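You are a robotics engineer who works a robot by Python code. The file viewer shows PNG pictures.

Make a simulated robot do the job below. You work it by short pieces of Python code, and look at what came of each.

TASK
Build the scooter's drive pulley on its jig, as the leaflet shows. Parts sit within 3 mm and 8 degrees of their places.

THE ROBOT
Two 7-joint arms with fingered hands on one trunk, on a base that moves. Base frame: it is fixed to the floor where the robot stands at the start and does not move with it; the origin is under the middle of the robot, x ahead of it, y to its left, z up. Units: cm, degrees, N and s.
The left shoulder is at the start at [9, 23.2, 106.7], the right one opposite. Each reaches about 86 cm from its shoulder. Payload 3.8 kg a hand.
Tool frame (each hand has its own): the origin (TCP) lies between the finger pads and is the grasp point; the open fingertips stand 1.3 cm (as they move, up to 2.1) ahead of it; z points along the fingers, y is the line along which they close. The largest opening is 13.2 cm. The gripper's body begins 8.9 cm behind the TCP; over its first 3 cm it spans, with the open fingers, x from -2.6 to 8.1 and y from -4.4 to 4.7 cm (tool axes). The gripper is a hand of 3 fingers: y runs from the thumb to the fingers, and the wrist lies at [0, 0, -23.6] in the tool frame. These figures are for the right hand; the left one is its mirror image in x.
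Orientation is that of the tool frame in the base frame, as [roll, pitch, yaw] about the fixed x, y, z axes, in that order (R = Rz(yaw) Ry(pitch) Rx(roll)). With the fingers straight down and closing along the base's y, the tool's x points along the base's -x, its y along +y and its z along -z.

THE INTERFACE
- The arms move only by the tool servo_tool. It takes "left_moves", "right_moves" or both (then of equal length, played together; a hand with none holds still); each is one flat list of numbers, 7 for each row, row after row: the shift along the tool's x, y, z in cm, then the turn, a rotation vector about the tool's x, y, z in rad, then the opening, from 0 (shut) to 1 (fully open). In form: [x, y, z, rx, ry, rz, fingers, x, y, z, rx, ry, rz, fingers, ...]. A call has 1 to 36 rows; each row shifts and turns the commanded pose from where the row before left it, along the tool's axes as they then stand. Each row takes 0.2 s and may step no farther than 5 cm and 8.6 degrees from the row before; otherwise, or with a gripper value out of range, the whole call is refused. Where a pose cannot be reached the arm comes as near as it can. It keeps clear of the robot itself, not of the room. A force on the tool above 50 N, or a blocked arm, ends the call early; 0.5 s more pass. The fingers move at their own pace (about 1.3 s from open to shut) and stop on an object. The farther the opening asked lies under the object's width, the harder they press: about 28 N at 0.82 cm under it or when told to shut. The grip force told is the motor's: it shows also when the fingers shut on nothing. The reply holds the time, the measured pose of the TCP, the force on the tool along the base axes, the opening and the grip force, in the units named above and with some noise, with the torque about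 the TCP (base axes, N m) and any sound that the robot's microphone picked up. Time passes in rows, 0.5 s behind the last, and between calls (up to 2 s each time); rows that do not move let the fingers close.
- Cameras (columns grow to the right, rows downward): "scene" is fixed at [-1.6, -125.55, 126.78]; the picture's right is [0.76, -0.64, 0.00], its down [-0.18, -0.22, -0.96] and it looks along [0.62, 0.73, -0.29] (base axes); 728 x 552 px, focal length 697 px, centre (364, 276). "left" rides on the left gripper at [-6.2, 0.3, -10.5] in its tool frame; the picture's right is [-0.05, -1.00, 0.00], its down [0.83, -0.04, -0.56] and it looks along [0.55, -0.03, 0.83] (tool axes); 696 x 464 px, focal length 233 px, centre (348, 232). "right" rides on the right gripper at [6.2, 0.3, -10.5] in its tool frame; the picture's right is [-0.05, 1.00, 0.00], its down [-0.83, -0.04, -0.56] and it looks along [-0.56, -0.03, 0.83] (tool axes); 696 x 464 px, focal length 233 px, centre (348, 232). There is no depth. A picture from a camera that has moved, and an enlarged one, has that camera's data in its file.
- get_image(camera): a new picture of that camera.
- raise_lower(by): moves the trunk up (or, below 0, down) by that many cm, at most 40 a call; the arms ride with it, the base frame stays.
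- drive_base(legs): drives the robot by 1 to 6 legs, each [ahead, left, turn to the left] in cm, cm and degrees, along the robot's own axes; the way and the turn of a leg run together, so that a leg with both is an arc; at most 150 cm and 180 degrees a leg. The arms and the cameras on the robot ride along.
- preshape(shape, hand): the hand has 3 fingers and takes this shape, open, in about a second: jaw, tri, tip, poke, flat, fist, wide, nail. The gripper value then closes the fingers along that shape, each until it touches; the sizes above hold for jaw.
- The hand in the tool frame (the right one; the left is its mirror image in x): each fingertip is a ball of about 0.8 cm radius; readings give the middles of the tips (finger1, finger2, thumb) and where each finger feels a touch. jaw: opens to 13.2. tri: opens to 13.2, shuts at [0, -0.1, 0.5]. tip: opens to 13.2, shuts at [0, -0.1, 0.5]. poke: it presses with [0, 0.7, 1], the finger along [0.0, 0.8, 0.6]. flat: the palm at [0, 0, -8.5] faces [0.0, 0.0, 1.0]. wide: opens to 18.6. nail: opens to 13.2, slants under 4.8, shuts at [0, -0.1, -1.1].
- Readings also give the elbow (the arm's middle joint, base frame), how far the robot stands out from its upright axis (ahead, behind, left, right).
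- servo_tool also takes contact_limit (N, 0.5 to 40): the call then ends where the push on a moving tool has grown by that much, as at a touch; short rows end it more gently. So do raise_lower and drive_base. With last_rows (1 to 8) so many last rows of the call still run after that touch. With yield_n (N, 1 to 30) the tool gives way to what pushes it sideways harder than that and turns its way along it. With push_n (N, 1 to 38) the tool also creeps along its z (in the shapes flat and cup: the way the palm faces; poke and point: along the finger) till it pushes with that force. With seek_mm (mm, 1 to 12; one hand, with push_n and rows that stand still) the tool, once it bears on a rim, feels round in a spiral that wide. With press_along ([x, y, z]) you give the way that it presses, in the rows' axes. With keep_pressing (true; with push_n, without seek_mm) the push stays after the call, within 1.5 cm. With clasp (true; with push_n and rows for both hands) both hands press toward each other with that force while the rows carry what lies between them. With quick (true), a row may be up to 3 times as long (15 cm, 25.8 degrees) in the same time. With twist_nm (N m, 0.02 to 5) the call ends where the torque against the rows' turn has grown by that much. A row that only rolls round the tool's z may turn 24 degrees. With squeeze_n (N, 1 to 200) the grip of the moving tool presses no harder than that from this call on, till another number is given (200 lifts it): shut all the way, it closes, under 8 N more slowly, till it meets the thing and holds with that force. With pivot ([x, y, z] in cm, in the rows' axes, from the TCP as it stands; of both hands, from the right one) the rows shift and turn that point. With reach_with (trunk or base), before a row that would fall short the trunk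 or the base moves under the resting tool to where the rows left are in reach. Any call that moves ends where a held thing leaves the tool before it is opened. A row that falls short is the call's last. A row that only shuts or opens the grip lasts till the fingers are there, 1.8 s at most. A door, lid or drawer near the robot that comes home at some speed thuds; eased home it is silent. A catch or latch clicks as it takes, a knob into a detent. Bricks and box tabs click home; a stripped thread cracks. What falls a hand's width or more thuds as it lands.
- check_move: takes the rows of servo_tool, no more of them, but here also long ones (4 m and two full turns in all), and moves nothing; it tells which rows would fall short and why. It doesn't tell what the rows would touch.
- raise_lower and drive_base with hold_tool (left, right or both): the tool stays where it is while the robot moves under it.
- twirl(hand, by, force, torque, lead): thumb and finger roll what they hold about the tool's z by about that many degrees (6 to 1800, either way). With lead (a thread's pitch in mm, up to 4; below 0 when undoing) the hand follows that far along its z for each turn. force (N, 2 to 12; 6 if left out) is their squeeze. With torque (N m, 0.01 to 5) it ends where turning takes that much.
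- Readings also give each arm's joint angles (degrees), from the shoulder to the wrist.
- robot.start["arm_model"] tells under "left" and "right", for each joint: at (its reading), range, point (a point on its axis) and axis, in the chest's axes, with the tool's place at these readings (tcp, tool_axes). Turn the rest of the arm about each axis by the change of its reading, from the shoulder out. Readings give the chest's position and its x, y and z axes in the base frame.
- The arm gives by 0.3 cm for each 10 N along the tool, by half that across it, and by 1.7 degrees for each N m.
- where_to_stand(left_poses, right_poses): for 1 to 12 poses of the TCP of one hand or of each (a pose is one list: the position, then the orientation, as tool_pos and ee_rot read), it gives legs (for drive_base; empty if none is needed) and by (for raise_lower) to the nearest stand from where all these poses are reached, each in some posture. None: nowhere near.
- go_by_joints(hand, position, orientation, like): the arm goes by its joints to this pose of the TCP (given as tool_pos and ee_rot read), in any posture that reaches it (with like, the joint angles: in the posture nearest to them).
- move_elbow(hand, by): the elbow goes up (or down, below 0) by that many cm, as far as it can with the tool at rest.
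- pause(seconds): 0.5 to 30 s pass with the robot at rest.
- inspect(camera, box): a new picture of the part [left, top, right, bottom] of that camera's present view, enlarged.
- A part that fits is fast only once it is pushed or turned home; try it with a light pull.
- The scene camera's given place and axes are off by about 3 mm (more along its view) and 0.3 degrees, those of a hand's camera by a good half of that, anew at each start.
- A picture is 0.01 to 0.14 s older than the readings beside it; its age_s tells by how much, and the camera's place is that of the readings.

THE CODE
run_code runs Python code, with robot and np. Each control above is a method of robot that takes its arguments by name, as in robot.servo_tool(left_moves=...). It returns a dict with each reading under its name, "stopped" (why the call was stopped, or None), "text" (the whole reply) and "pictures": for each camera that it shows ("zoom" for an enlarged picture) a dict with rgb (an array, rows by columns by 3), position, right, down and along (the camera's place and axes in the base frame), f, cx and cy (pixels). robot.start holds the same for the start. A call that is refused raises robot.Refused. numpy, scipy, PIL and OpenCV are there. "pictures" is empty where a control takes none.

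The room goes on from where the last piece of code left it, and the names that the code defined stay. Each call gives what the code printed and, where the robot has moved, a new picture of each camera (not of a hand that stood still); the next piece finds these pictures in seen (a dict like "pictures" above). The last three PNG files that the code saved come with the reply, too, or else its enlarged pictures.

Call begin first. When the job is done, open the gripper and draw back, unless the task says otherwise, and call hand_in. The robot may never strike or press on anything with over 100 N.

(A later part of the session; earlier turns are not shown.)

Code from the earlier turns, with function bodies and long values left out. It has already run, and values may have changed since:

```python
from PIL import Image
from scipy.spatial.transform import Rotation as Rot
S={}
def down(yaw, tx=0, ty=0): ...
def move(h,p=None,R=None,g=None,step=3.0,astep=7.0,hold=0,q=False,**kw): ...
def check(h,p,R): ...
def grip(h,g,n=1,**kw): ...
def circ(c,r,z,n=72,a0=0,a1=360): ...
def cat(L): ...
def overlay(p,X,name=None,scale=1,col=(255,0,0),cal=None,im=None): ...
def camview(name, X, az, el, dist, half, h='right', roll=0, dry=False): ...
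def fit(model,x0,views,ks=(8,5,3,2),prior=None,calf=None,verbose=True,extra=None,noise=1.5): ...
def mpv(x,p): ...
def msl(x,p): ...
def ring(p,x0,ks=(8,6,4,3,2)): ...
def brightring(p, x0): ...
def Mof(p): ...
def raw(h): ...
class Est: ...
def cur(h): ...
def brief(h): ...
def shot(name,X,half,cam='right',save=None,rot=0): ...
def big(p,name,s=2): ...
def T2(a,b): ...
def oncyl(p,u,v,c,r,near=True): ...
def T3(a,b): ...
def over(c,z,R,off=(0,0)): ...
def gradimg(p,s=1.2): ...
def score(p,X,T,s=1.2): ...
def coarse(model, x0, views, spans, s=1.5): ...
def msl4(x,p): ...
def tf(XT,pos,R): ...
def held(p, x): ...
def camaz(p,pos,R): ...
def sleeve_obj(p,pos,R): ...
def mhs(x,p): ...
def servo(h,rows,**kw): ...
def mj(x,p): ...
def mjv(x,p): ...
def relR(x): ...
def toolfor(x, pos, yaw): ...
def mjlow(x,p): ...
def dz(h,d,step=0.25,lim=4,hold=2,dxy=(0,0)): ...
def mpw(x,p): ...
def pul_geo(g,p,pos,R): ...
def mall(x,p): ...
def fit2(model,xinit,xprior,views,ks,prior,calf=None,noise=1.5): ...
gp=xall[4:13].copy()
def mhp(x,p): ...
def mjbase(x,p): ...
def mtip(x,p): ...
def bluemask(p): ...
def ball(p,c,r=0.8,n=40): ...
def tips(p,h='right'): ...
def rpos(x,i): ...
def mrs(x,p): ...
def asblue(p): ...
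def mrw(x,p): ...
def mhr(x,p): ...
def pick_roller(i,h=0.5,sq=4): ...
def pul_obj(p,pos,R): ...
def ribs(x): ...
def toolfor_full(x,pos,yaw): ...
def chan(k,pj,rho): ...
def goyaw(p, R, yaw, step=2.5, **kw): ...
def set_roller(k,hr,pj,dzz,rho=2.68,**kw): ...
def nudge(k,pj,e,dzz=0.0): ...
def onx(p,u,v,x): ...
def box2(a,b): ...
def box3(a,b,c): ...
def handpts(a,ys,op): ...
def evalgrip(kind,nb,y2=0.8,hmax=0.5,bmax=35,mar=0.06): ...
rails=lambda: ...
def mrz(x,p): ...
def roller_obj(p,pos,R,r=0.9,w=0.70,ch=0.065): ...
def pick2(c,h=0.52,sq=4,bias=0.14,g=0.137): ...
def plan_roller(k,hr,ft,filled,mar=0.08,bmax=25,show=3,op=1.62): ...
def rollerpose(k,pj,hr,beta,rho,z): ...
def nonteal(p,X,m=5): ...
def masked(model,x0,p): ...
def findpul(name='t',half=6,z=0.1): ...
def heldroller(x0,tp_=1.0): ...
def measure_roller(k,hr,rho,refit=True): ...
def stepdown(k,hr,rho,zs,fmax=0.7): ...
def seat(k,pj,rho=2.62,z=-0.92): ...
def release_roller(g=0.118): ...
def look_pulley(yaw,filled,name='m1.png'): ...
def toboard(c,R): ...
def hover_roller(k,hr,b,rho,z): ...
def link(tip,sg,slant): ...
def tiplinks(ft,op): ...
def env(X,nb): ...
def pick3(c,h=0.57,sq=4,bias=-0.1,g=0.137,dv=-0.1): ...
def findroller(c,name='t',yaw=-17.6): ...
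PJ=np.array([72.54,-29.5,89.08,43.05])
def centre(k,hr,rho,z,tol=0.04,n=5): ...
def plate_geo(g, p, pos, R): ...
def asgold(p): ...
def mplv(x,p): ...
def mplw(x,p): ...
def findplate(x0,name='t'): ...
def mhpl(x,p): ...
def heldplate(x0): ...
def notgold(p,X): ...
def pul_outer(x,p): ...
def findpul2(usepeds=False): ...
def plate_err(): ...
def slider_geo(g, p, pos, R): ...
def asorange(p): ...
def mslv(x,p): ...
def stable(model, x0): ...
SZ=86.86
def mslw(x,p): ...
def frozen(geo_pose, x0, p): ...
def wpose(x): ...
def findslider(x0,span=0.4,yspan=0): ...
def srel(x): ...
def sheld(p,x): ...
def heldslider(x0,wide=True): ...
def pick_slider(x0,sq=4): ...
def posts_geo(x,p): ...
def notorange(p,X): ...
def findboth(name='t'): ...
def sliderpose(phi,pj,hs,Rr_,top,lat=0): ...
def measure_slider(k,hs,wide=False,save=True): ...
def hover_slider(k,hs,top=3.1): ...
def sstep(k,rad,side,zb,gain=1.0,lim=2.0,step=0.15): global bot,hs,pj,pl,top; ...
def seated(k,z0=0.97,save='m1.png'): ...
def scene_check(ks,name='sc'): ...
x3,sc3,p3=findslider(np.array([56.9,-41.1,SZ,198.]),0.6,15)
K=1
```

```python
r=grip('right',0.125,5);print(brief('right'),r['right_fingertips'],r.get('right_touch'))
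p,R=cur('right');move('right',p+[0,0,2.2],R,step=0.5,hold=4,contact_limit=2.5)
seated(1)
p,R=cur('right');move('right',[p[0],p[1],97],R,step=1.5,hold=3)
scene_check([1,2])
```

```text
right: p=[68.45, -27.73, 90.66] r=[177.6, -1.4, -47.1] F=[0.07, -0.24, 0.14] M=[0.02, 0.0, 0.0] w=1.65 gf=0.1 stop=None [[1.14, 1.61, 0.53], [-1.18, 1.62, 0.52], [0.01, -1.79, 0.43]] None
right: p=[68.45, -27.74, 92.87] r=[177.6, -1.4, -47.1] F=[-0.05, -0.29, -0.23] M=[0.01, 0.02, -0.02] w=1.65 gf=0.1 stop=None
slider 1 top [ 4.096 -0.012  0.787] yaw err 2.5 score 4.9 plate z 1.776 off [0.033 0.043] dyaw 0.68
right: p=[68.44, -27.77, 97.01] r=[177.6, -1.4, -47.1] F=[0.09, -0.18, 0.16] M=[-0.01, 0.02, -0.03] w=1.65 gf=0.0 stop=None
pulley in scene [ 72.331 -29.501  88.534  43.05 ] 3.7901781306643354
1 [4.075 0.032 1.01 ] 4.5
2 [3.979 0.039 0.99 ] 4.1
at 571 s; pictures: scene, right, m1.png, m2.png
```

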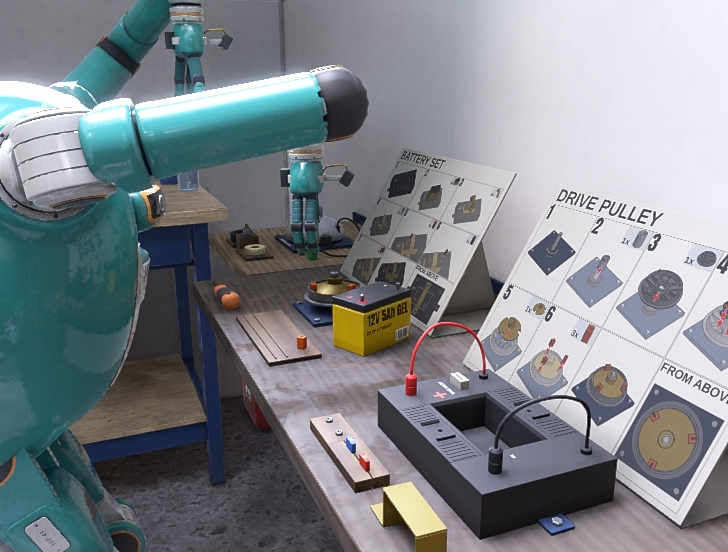

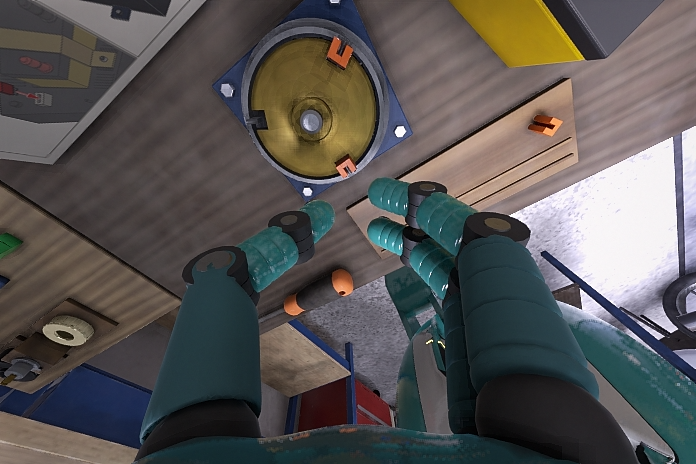

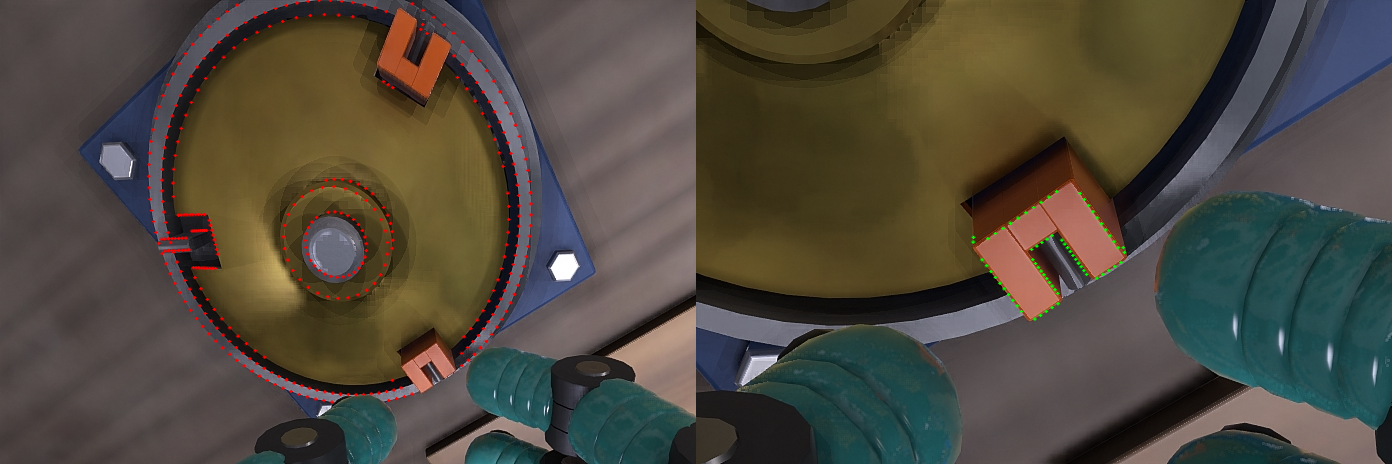

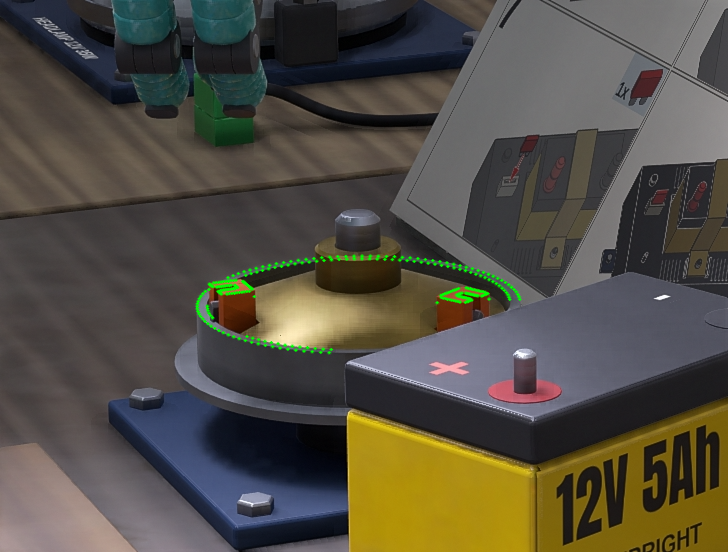

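```python
x3=np.r_[x3[:2],SZ,x3[3]];R=down(x3[3]-28);aim=np.array([0.6,0.0])
t=over(x3,97,R,aim)
p0,_=cur('right');move('right',(p0+t)/2,down(245),g=0.15,step=2.5)
print(check('right',t,R));print(check('right',over(x3,86.9,R,aim),R))
```

```text
right: p=[62.96, -34.51, 97.0] r=[180.0, 0.0, -115.0] F=[1.5, -0.7, 0.8] M=[0.0, -0.03, -0.01] w=1.94 gf=0.0 stop=None
every row is in reach
right fingertips at the last pose, as now bent (base frame): [[56.5, -39.3, 96.5], [58.8, -39.6, 96.5], [57.2, -43.1, 96.6]]
every row is in reach
right fingertips at the last pose, as now bent (base frame): [[56.4, -39.3, 86.5], [58.8, -39.6, 86.5], [57.2, -43.1, 86.6]]
at 574 s; pictures: scene, right
```

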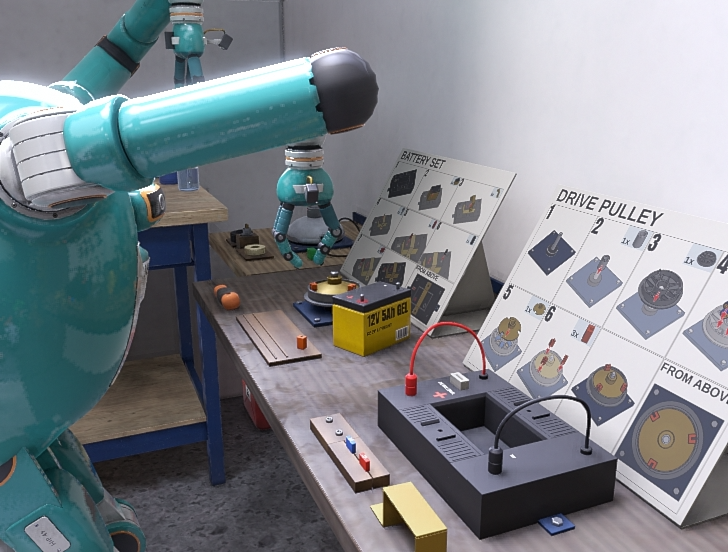

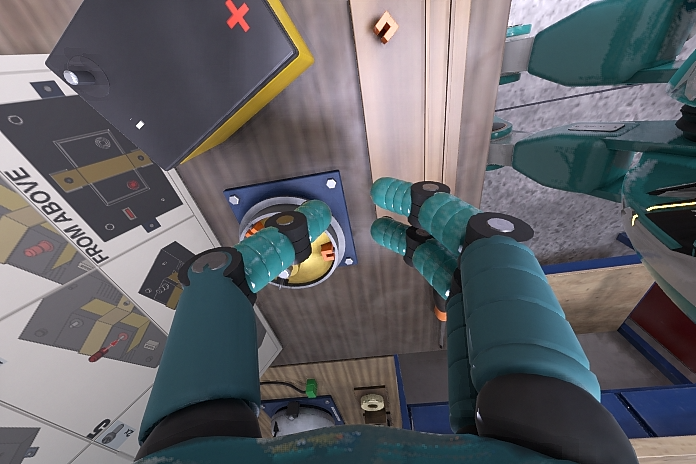

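```python
move('right',t,R,step=2.5,hold=1)
move('right',over(x3,91,R,aim),R,step=1.5,hold=4,contact_limit=3)
print(S['right_joint angles'])
x,sc,p=findslider(x3,0.6,15);print(x,sc)
Image.fromarray(overlay(p,mslw(x,p)[0],col=(0,255,0))).save('m1.png')
```

```text
right: p=[57.41, -41.23, 96.99] r=[180.0, -0.0, 173.6] F=[0.5, 0.6, -0.3] M=[-0.02, 0.0, -0.01] w=1.94 gf=0.0 stop=None
right: p=[57.47, -41.28, 91.04] r=[-180.0, -0.0, 173.7] F=[0.08, 0.04, 0.05] M=[0.01, 0.04, 0.01] w=1.94 gf=0.0 stop=None
[106.7, 66.8, -91.7, 127.9, -86.7, 72.6, 163.2]
[ 56.738 -41.265  86.893 201.248] 4.924338775128485
at 580 s; pictures: scene, right, m1.png
```

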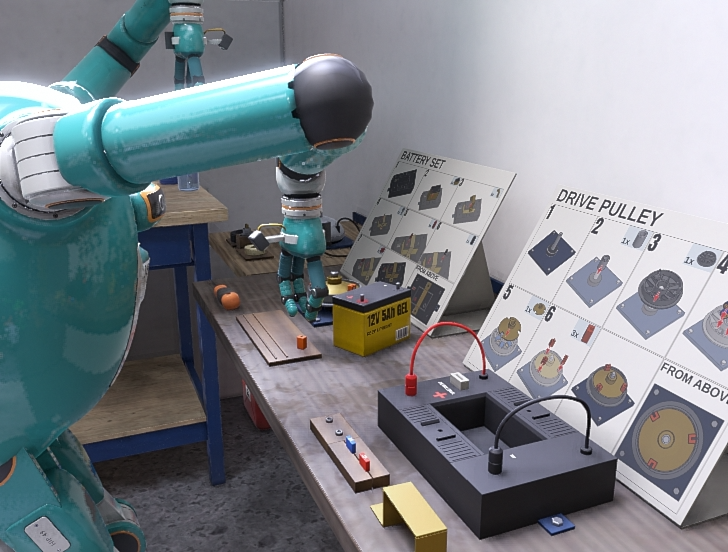

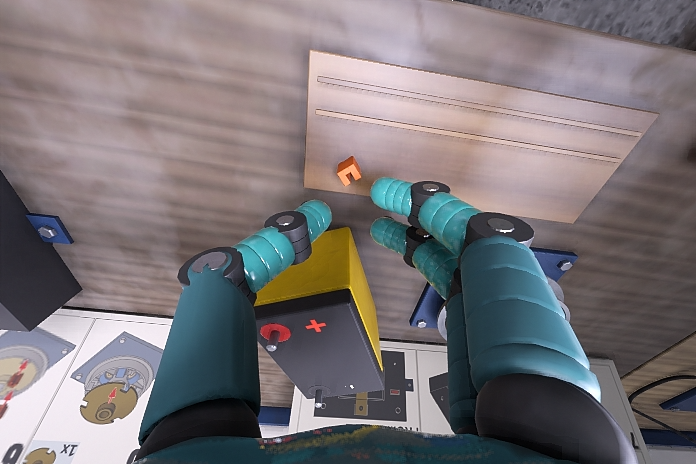

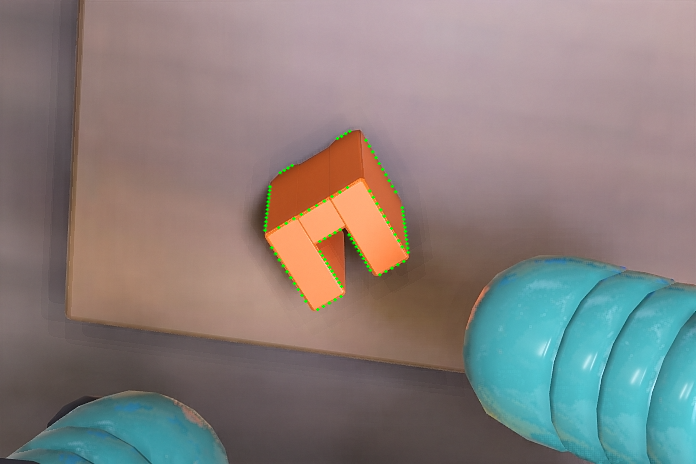

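```python
x3=np.r_[x[:2],SZ,x[3]]
h,p,X=pick_slider(x3)
Image.fromarray(overlay(p,X,col=(0,255,0))).save('m1.png')
```

```text
seen [ 56.781 -41.234  86.931 201.09 ] 4.9
in tool [ 0.612 -0.027  0.882] 201.1 4.9 None
in tool [ 0.635 -0.031  0.05 ] 200.8 4.8 None
in tool [ 0.642 -0.024  0.057] 4.8
right: p=[57.33, -41.35, 86.96] r=[-180.0, 0.0, 173.1] F=[0.0, 0.03, 0.23] M=[-0.02, -0.01, -0.02] w=0.46 gf=4.1 stop=None [[1.23, 1.22, 0.59], [-1.25, 0.46, 0.39], [-0.05, -1.09, 0.38]] [[0.77, 0.68, 0.52], None, [0.37, -0.44, 0.39]]
right: p=[57.33, -41.35, 88.13] r=[-180.0, 0.0, 173.1] F=[-0.16, 0.0, 0.18] M=[-0.02, 0.02, 0.03] w=0.46 gf=4.0 stop=None
[[1.23, 1.22, 0.59], [-1.25, 0.46, 0.39], [-0.05, -1.09, 0.38]] [[0.78, 0.7, 0.5], None, [0.38, -0.54, 0.39]]
held [  0.671   0.099   0.034   4.45    0.195 -30.368] 4.8
at 588 s; pictures: scene, right, m1.png
```

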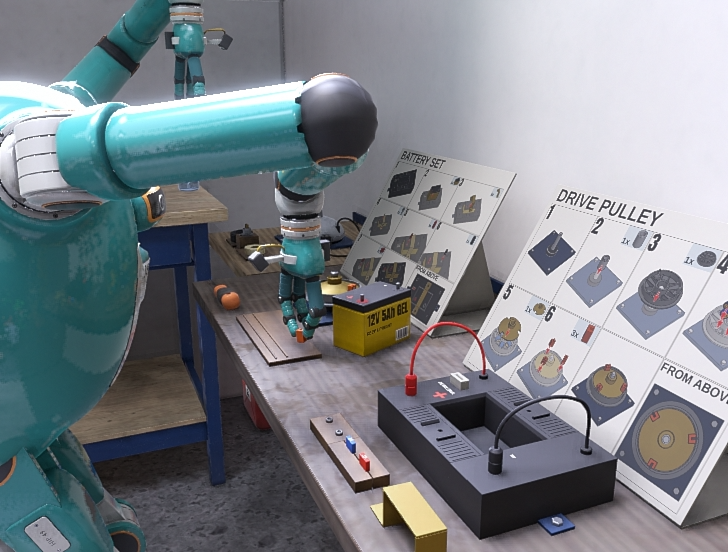

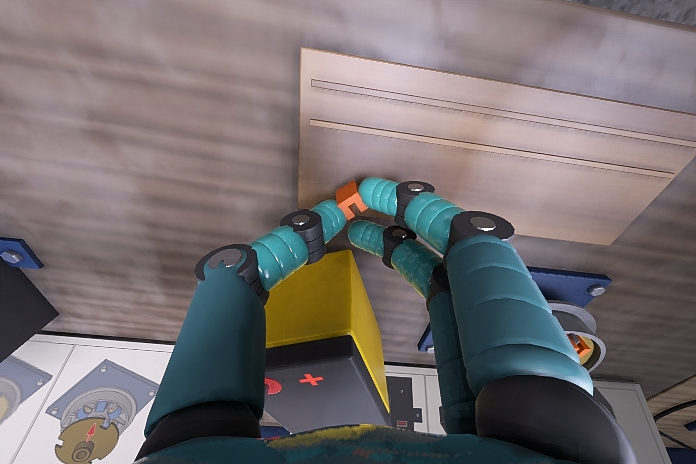

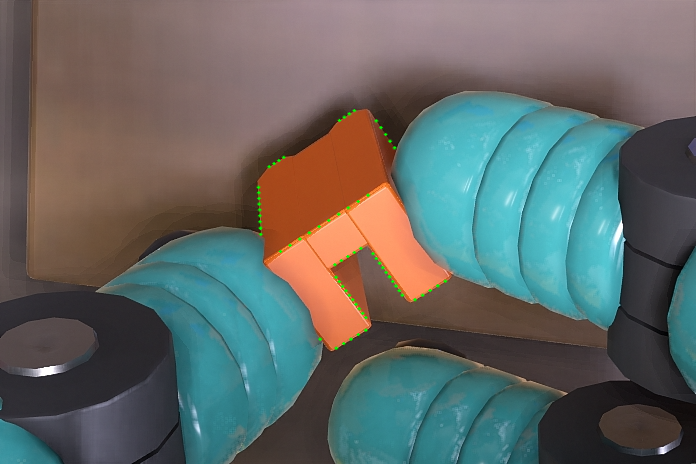

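```python
K=0;hs=h.copy()
hs2=hover_slider(K,hs)
if hs2 is not None:
    hs=hs2;hs,pj,pl,top,bot=measure_slider(K,hs)
```

```text
held [  0.67    0.101   0.021   4.859   0.232 -30.165] 4.6
right: p=[76.18, -26.7, 92.23] r=[175.9, -2.6, -167.0] F=[0.04, 0.17, -0.27] M=[-0.03, 0.02, -0.01] w=0.47 gf=4.3 stop=None
  top [ 4.14  -0.093  3.297] bottom [4.133 0.025 1.301] angles [-3.4 -0.2  0.4] | notch radial 0.052 side 0.025 | yaw 42.41 sc 4.6 F [0.04, 0.17, -0.27]
at 596 s; pictures: scene, right, m1.png
```

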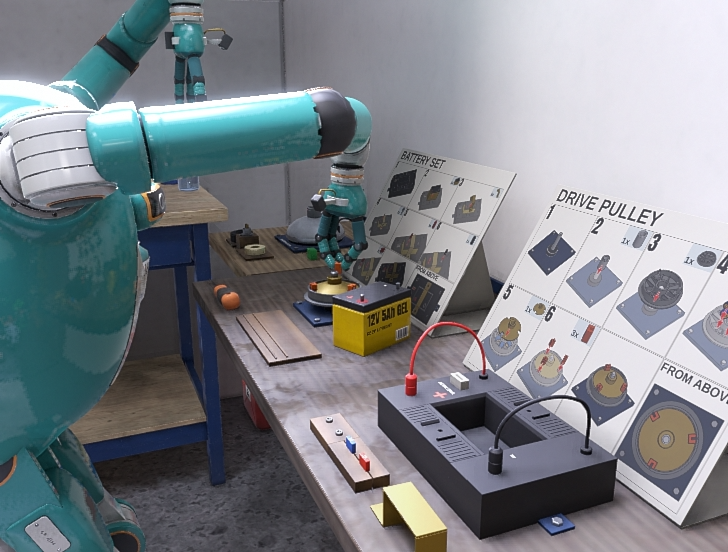

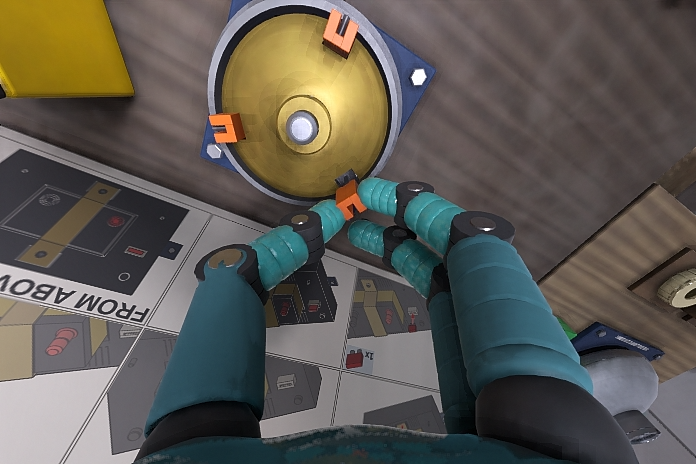

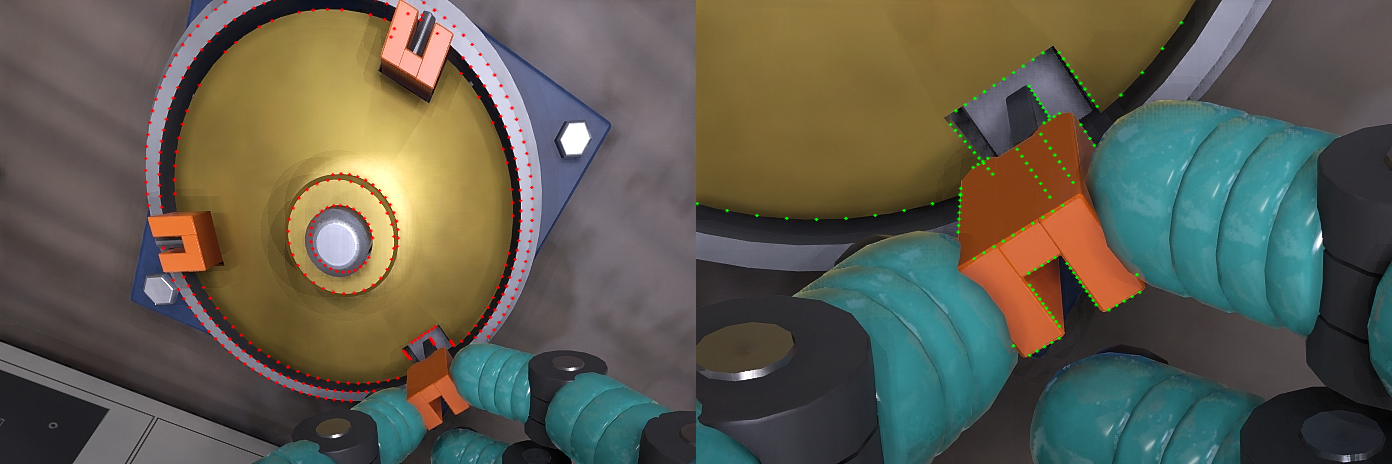

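```python
print(hs,pj,pl)
t,R=sliderpose(pj[3]+120*K,pj,hs,4.0,2.9)
move('right',t,R,step=0.15,astep=1.5,hold=5,contact_limit=2.5)
hs,pj,pl,top,bot=measure_slider(K,hs);print(hs,pj,pl)
```

```text
[  0.662   0.032   0.006   1.419   0.104 -29.855] [ 72.47  -29.499  88.981  42.415] [ 72.507 -29.464  90.764 282.76 ]
right: p=[76.07, -26.68, 91.88] r=[178.8, -0.8, -167.4] F=[0.13, 0.09, -0.09] M=[-0.01, -0.04, 0.0] w=0.47 gf=4.1 stop=None
  top [3.891 0.216 2.787] bottom [3.891 0.221 0.787] angles [-0.1  0.   3.6] | notch radial 0.052 side 0.102 | yaw 39.05 sc 4.7 F [0.13, 0.09, -0.09]
[  0.673   0.03   -0.011   1.285   0.153 -29.996] [ 72.516 -29.426  89.104  39.05 ] [ 72.556 -29.393  90.888 280.495]
at 597 s; pictures: scene, right, m1.png
```

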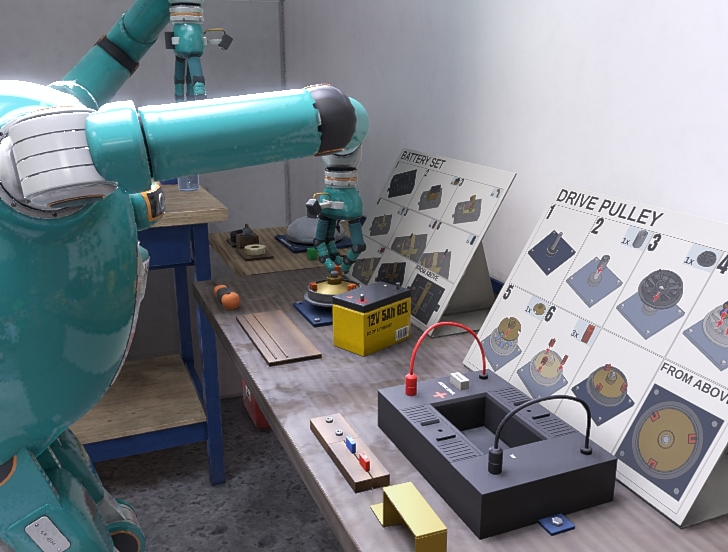

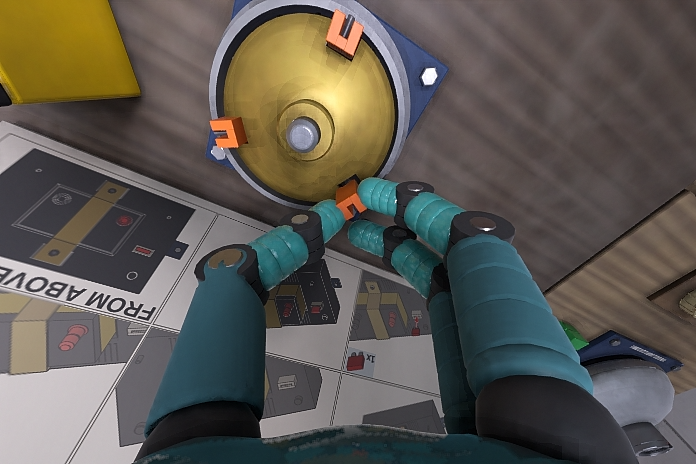

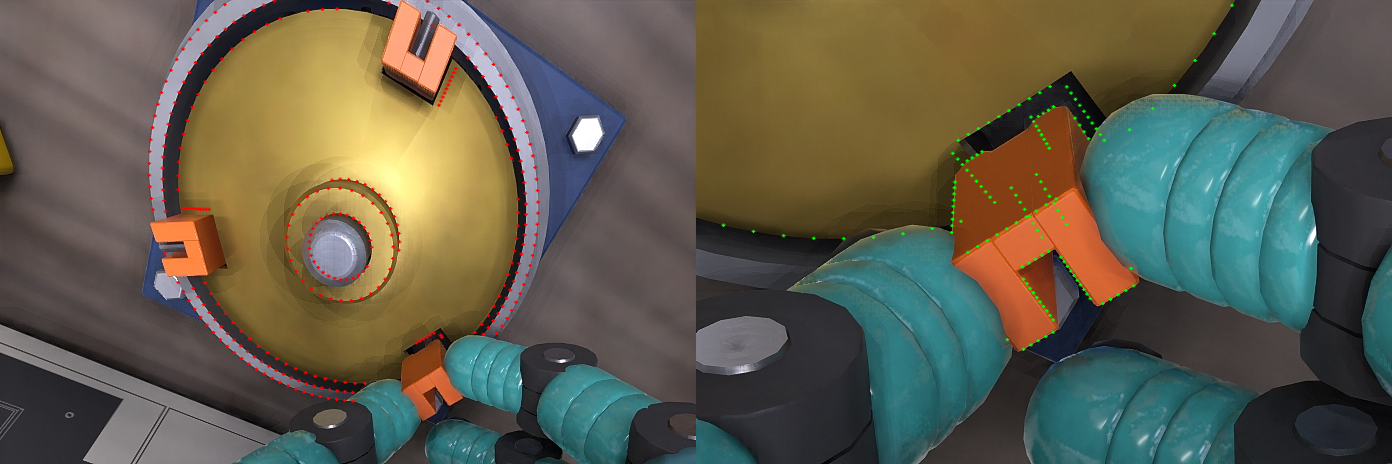

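```python
YP=42.7
def findboth(name='t'):
    p=shot(name,PJ[:3]+[0,0,-0.3],6.3);x0=np.r_[PJ[:3],YP]
    def wall(x,q): return cat([circ(x,gp[3],x[2],120),circ(x,gp[4],x[2],120)])
    def mk(model,x0):
        X=model(x0,p)[0];keep=nonteal(p,X)&notorange(p,X);return lambda x,q:tuple(a[keep] for a in model(x,q))
    x,sc=coarse(mk(wall,x0),x0,[p],{0:(.3,.04),1:(.3,.04),2:(.15,.075)});m=mk(wall,x);x=fit(m,x,[p],ks=(4,3,2),prior=[.2,.2,.1,.01],verbose=False);x[3]=YP
    q=asgold(p);y0=np.r_[x[:2],x[2]+1.77,YP+240]
    y,sc=coarse(mk(mplw,y0),y0,[q],{0:(.12,.04),1:(.12,.04),3:(1,.25)});m2=mk(mplw,y);y=fit(m2,y,[q],ks=(3,2,2),prior=[.1,.1,.05,.5],verbose=False)
    return x,y,p,np.vstack([m(x,p)[0],m2(y,p)[0]])
hs,pj,pl,top,bot=measure_slider(K,hs);print(hs,pj,pl)
```

```text
top [ 3.89  -0.029  2.802] bottom [ 3.893 -0.025  0.802] angles [-0.1  0.1 -0.1] | notch radial 0.052 side -0.022 | yaw 42.70 sc 4.7 F [0.13, 0.09, -0.09]
[  0.681   0.03   -0.025   1.306   0.192 -30.024] [ 72.516 -29.426  89.104  42.7  ] [ 72.556 -29.393  90.889 282.423]
at 597 s; pictures: m1.png
```

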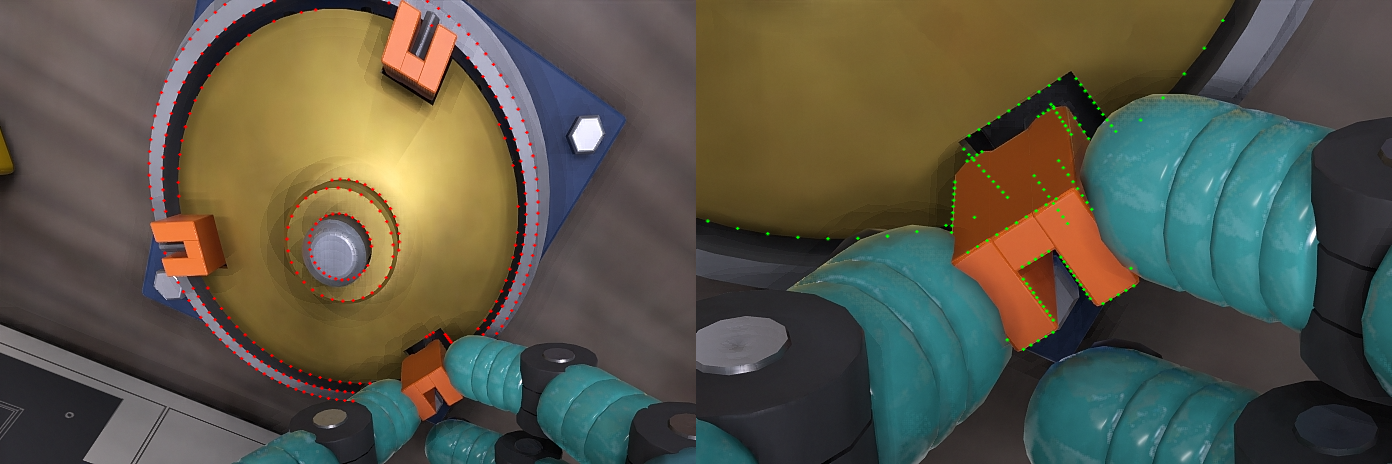

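```python
sstep(K,4.01,-0.015,0.66)
```

```text
moved [ 0.117  0.01  -0.142] None
  top [ 4.004 -0.076  2.618] bottom [ 4.011 -0.083  0.618] angles [ 0.2  0.2 -0.2] | notch radial 0.052 side -0.018 | yaw 42.70 sc 4.6 F [0.15, 0.22, -0.22]
at 599 s; pictures: scene, m1.png
```

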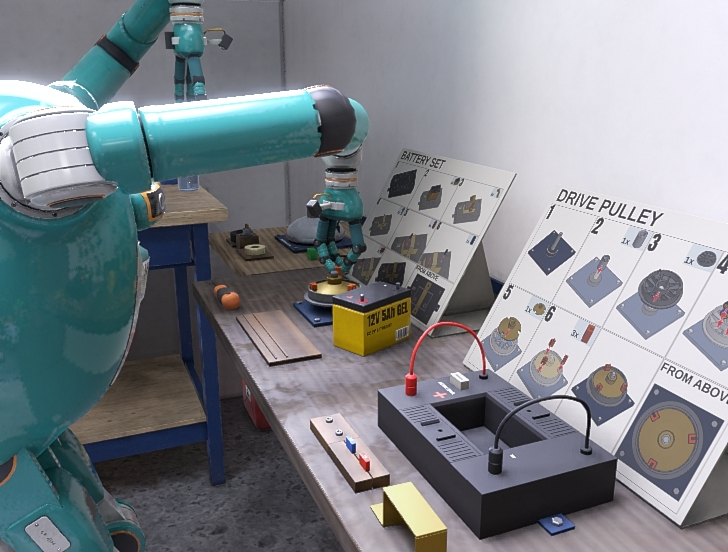

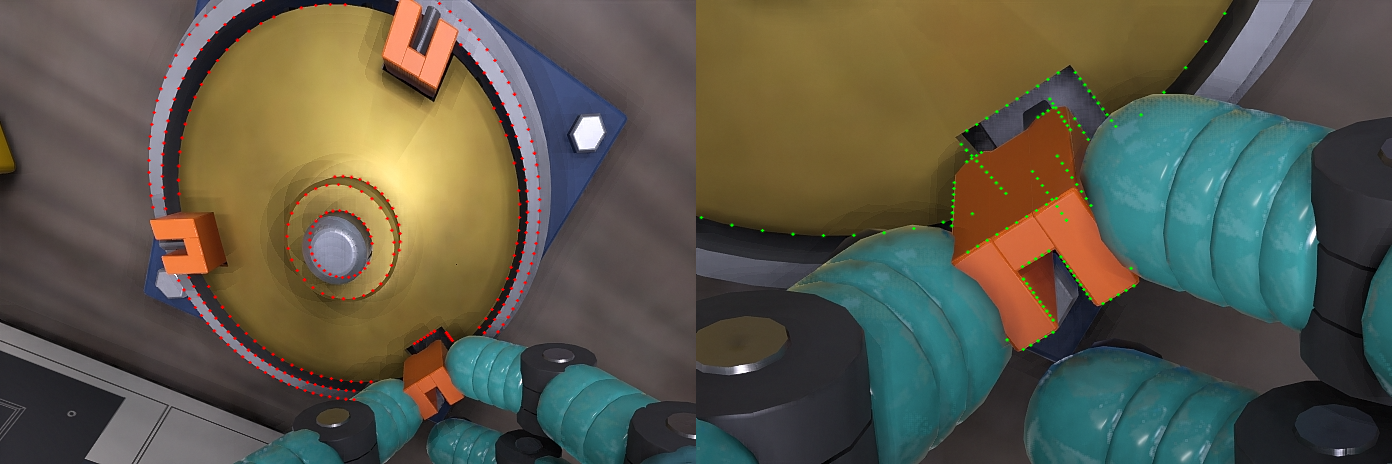

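```python
sstep(K,4.01,-0.015,0.62,gain=0.9)
if abs(bot[1]+0.015)<0.05 and abs(bot[0]-4.01)<0.08: sstep(K,4.01,-0.015,0.2)
```

```text
moved [-0.001  0.061  0.002] None
  top [4.029 0.051 2.641] bottom [ 4.047 -0.032  0.643] angles [2.4 0.5 0.6] | notch radial 0.053 side -0.020 | yaw 42.70 sc 3.2 F [-0.2, 0.03, -0.17]
moved [-0.037  0.017 -0.443] None
  top [3.939 0.123 2.134] bottom [ 3.948 -0.003  0.138] angles [ 3.6  0.3 -0.3] | notch radial 0.054 side -0.003 | yaw 42.70 sc 4.6 F [-0.16, 0.14, 0.13]
at 602 s; pictures: scene, right, m1.png
```

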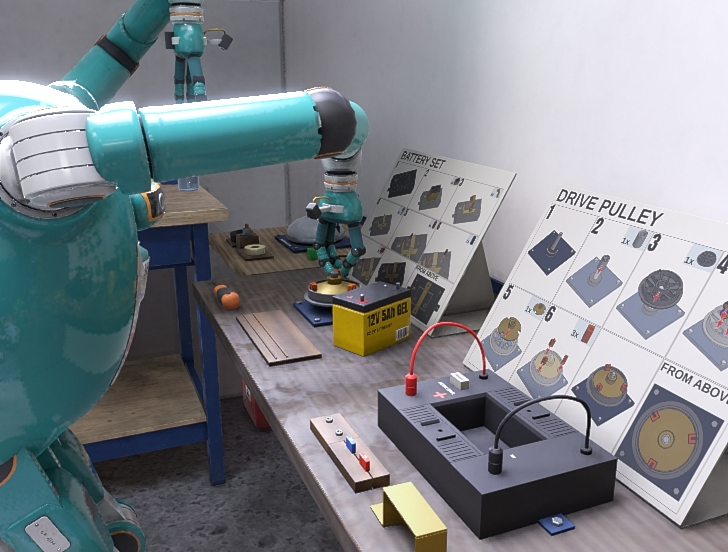

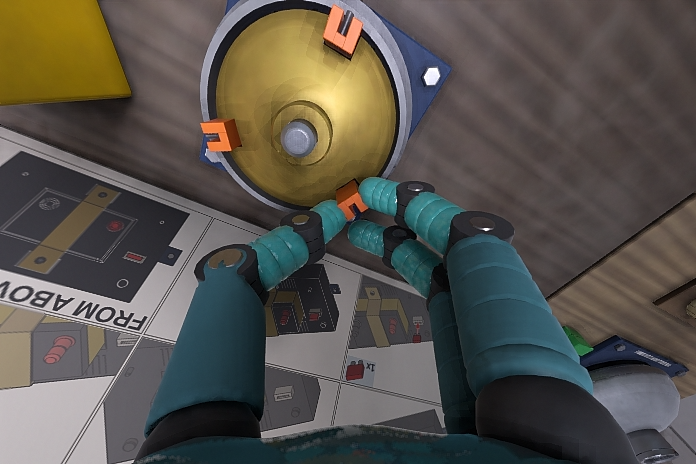

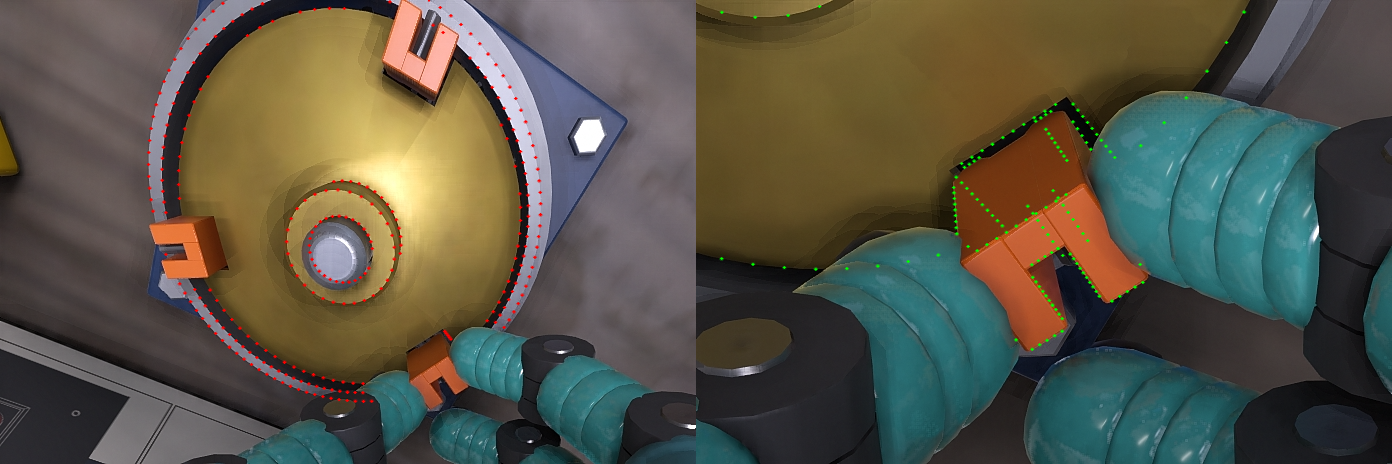

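```python
print(hs,S['right_fingertips'])
def slevel(k,rad,side,zb,frac=0.7):
    global hs,pj,pl,top,bot
    Rc=Rot.from_euler('z',pj[3]+120*k,degrees=True);p,R=cur('right')
    Ro=R*srel(hs);Rt=Rc*Rot.from_euler('z',180,degrees=True);dR=Rot.from_rotvec((Rt*Ro.inv()).as_rotvec()*frac)
    foot=p+R.apply(hs[:3])+Ro.apply([0,0,-2.0]);d=np.array([rad-bot[0],side-bot[1],zb-bot[2]])
    r=move('right',foot+Rc.apply(d)+dR.apply(p-foot),dR*R,step=0.1,astep=0.8,hold=4,contact_limit=2,q=True);print(np.round(d,3),np.degrees(dR.magnitude()),r['stopped'])
    hs,pj,pl,top,bot=measure_slider(k,hs)
slevel(K,4.02,-0.005,0.14)
```

```text
[  0.712   0.108  -0.05    4.994   0.462 -29.69 ] [[1.23, 1.21, 0.65], [-1.25, 0.46, 0.39], [0.0, -1.04, 0.4]]
[ 0.072 -0.002  0.002] 2.5366089513261496 None
  top [3.996 0.143 2.157] bottom [3.967 0.058 0.159] angles [ 2.4 -0.8 -0.1] | notch radial 0.042 side -0.011 | yaw 42.70 sc 4.7 F [0.29, -0.46, 0.14]
at 604 s; pictures: scene, m1.png
```

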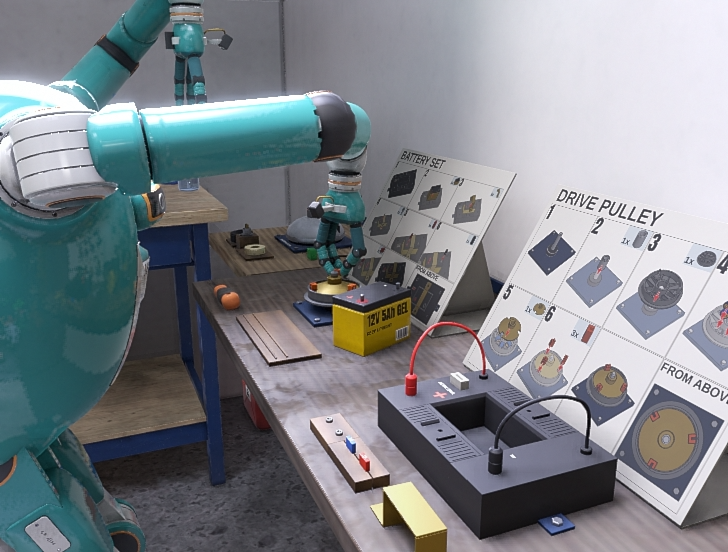

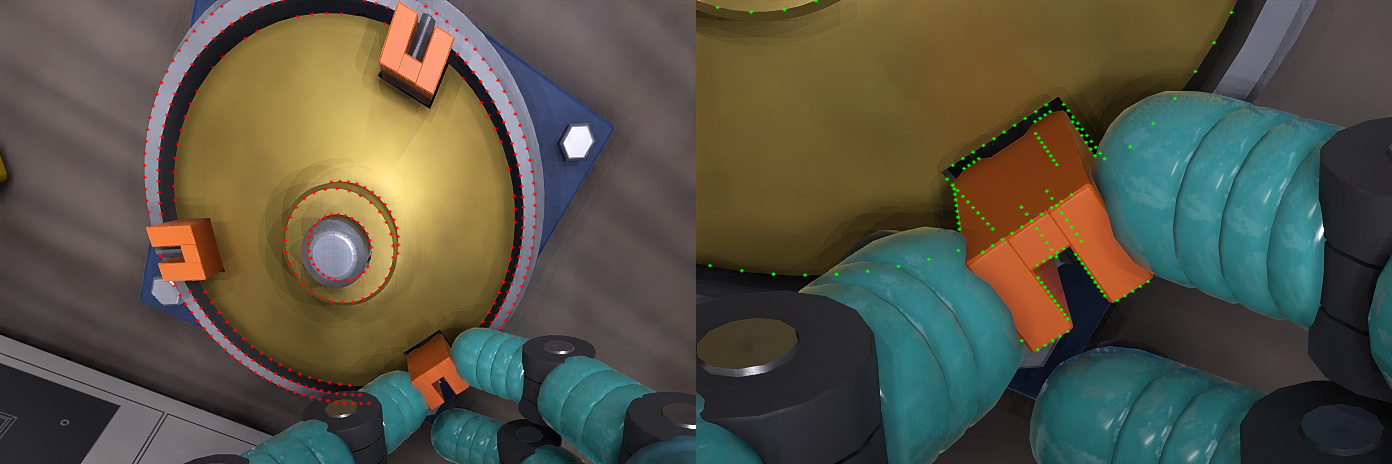

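```python
sstep(K,4.01,-0.025,0.12)
if abs(bot[1])<0.06 and 3.95<bot[0]<4.07: sstep(K,4.01,-0.015,-0.22)
```

```text
moved [ 0.043 -0.083 -0.039] None
  top [3.989 0.132 2.06 ] bottom [3.966 0.056 0.062] angles [ 2.2 -0.7 -0.1] | notch radial 0.043 side 0.060 | yaw 42.70 sc 4.7 F [-0.14, -0.36, 0.09]
moved [ 0.044 -0.071 -0.282] None
  top [ 3.983 -0.057  1.816] bottom [ 3.992 -0.028 -0.184] angles [-0.8  0.3 -1. ] | notch radial 0.040 side -0.048 | yaw 42.70 sc 4.1 F [-0.46, 0.16, 0.12]
at 606 s; pictures: scene, right, m1.png
```

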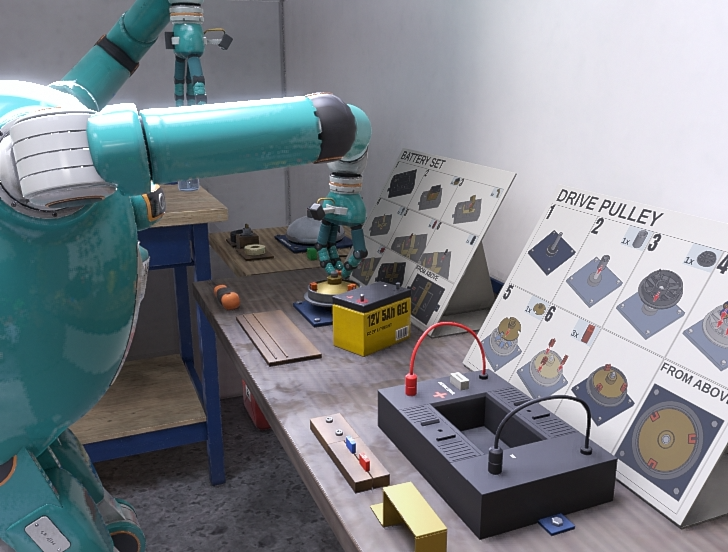

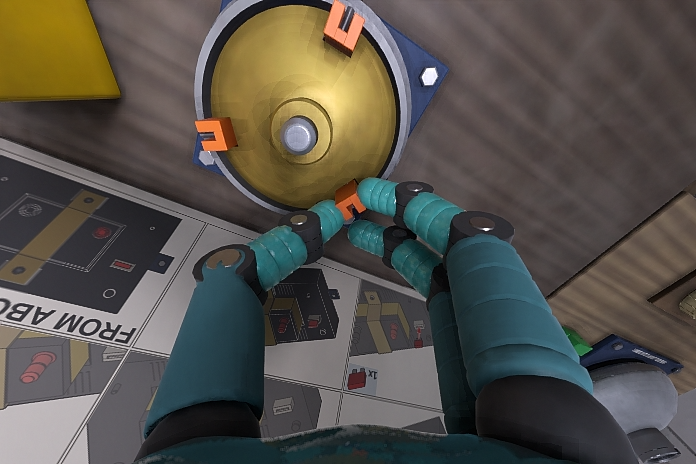

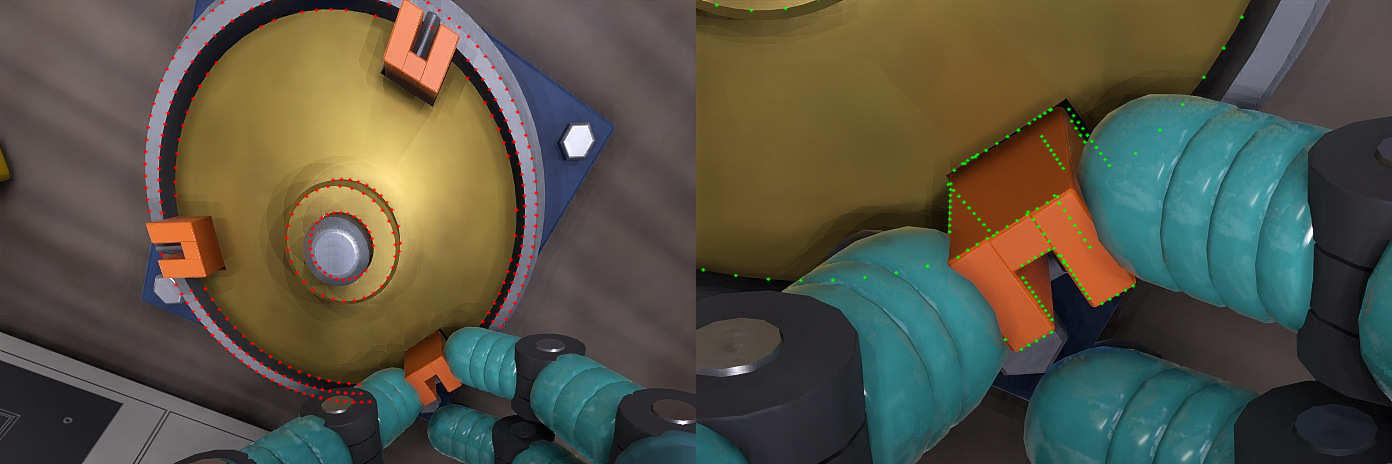

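```python
sstep(K,4.0,-0.015,-0.42)
print(S['right_fingertips'],S.get('right_touch'))
```

```text
moved [ 0.008  0.013 -0.236] None
  top [ 4.024 -0.159  1.571] bottom [ 4.056 -0.144 -0.429] angles [-0.4  0.9 -0.7] | notch radial 0.017 side -0.060 | yaw 42.70 sc 4.1 F [-0.38, -0.22, 0.2]
[[1.21, 1.15, 0.5], [-1.25, 0.46, 0.39], [0.05, -1.13, 0.4]] [[0.9, 0.53, 0.49], None, [0.32, -0.52, 0.49]]
at 608 s; pictures: scene, m1.png
```

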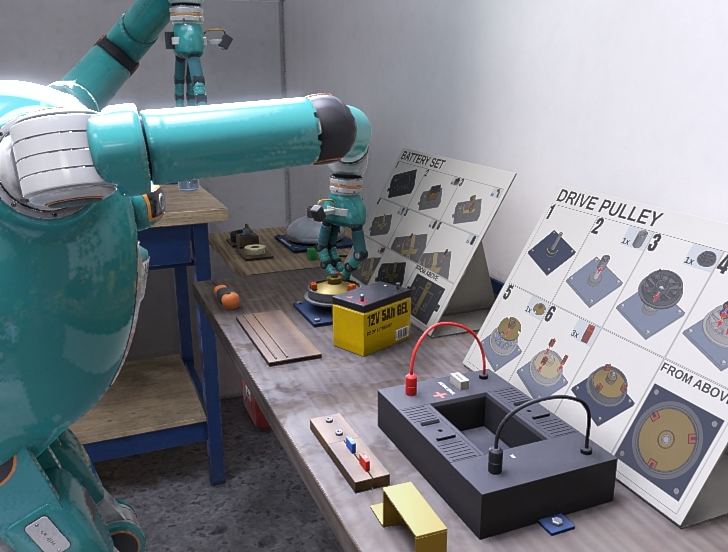

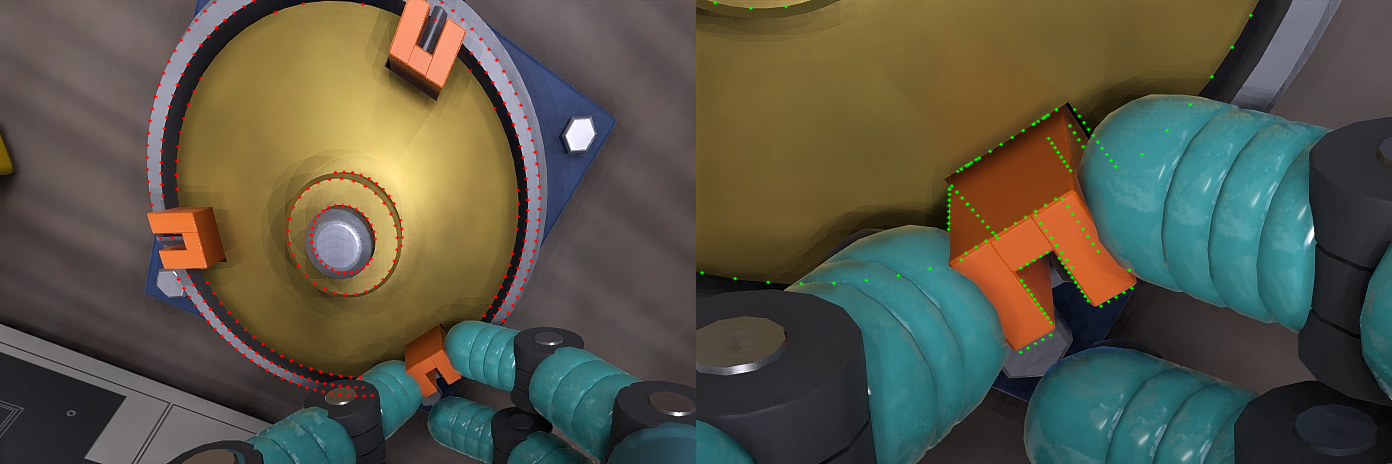

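```python
r=grip('right',0.125,5);print(brief('right'),r['right_fingertips'],r.get('right_touch'))
p,R=cur('right');move('right',p+[0,0,2.2],R,step=0.5,hold=4,contact_limit=2.5)
seated(0)
p,R=cur('right');move('right',[p[0],p[1],97],R,step=1.5,hold=3)
scene_check([0,1,2])
```

```text
right: p=[76.28, -26.62, 90.6] r=[176.8, -2.3, -167.0] F=[0.0, -0.12, 0.13] M=[0.03, 0.02, -0.02] w=1.71 gf=0.1 stop=None [[1.21, 1.61, 0.55], [-1.15, 1.06, 0.49], [0.01, -1.78, 0.45]] [None, None, [-0.51, -2.1, 1.38]]
right: p=[76.28, -26.63, 92.8] r=[176.8, -2.3, -167.0] F=[-0.05, 0.29, 0.18] M=[0.02, -0.02, -0.01] w=1.51 gf=0.0 stop=None
slider 0 top [ 3.881 -0.059  1.169] yaw err -1.5 score 4.7 plate z 1.782 off [0.016 0.007] dyaw -1.0
right: p=[76.26, -26.64, 97.0] r=[176.8, -2.3, -167.1] F=[-0.3, 0.16, 0.25] M=[0.01, -0.03, 0.03] w=1.51 gf=0.1 stop=None
pulley in scene [ 72.353 -29.501  88.54   43.05 ] 3.934693936299017
0 [3.824 0.137 0.37 ] 3.2
1 [4.133 0.05  1.05 ] 4.7
2 [ 3.959 -0.049  0.99 ] 4.5
at 613 s; pictures: scene, right, m1.png, m2.png
```

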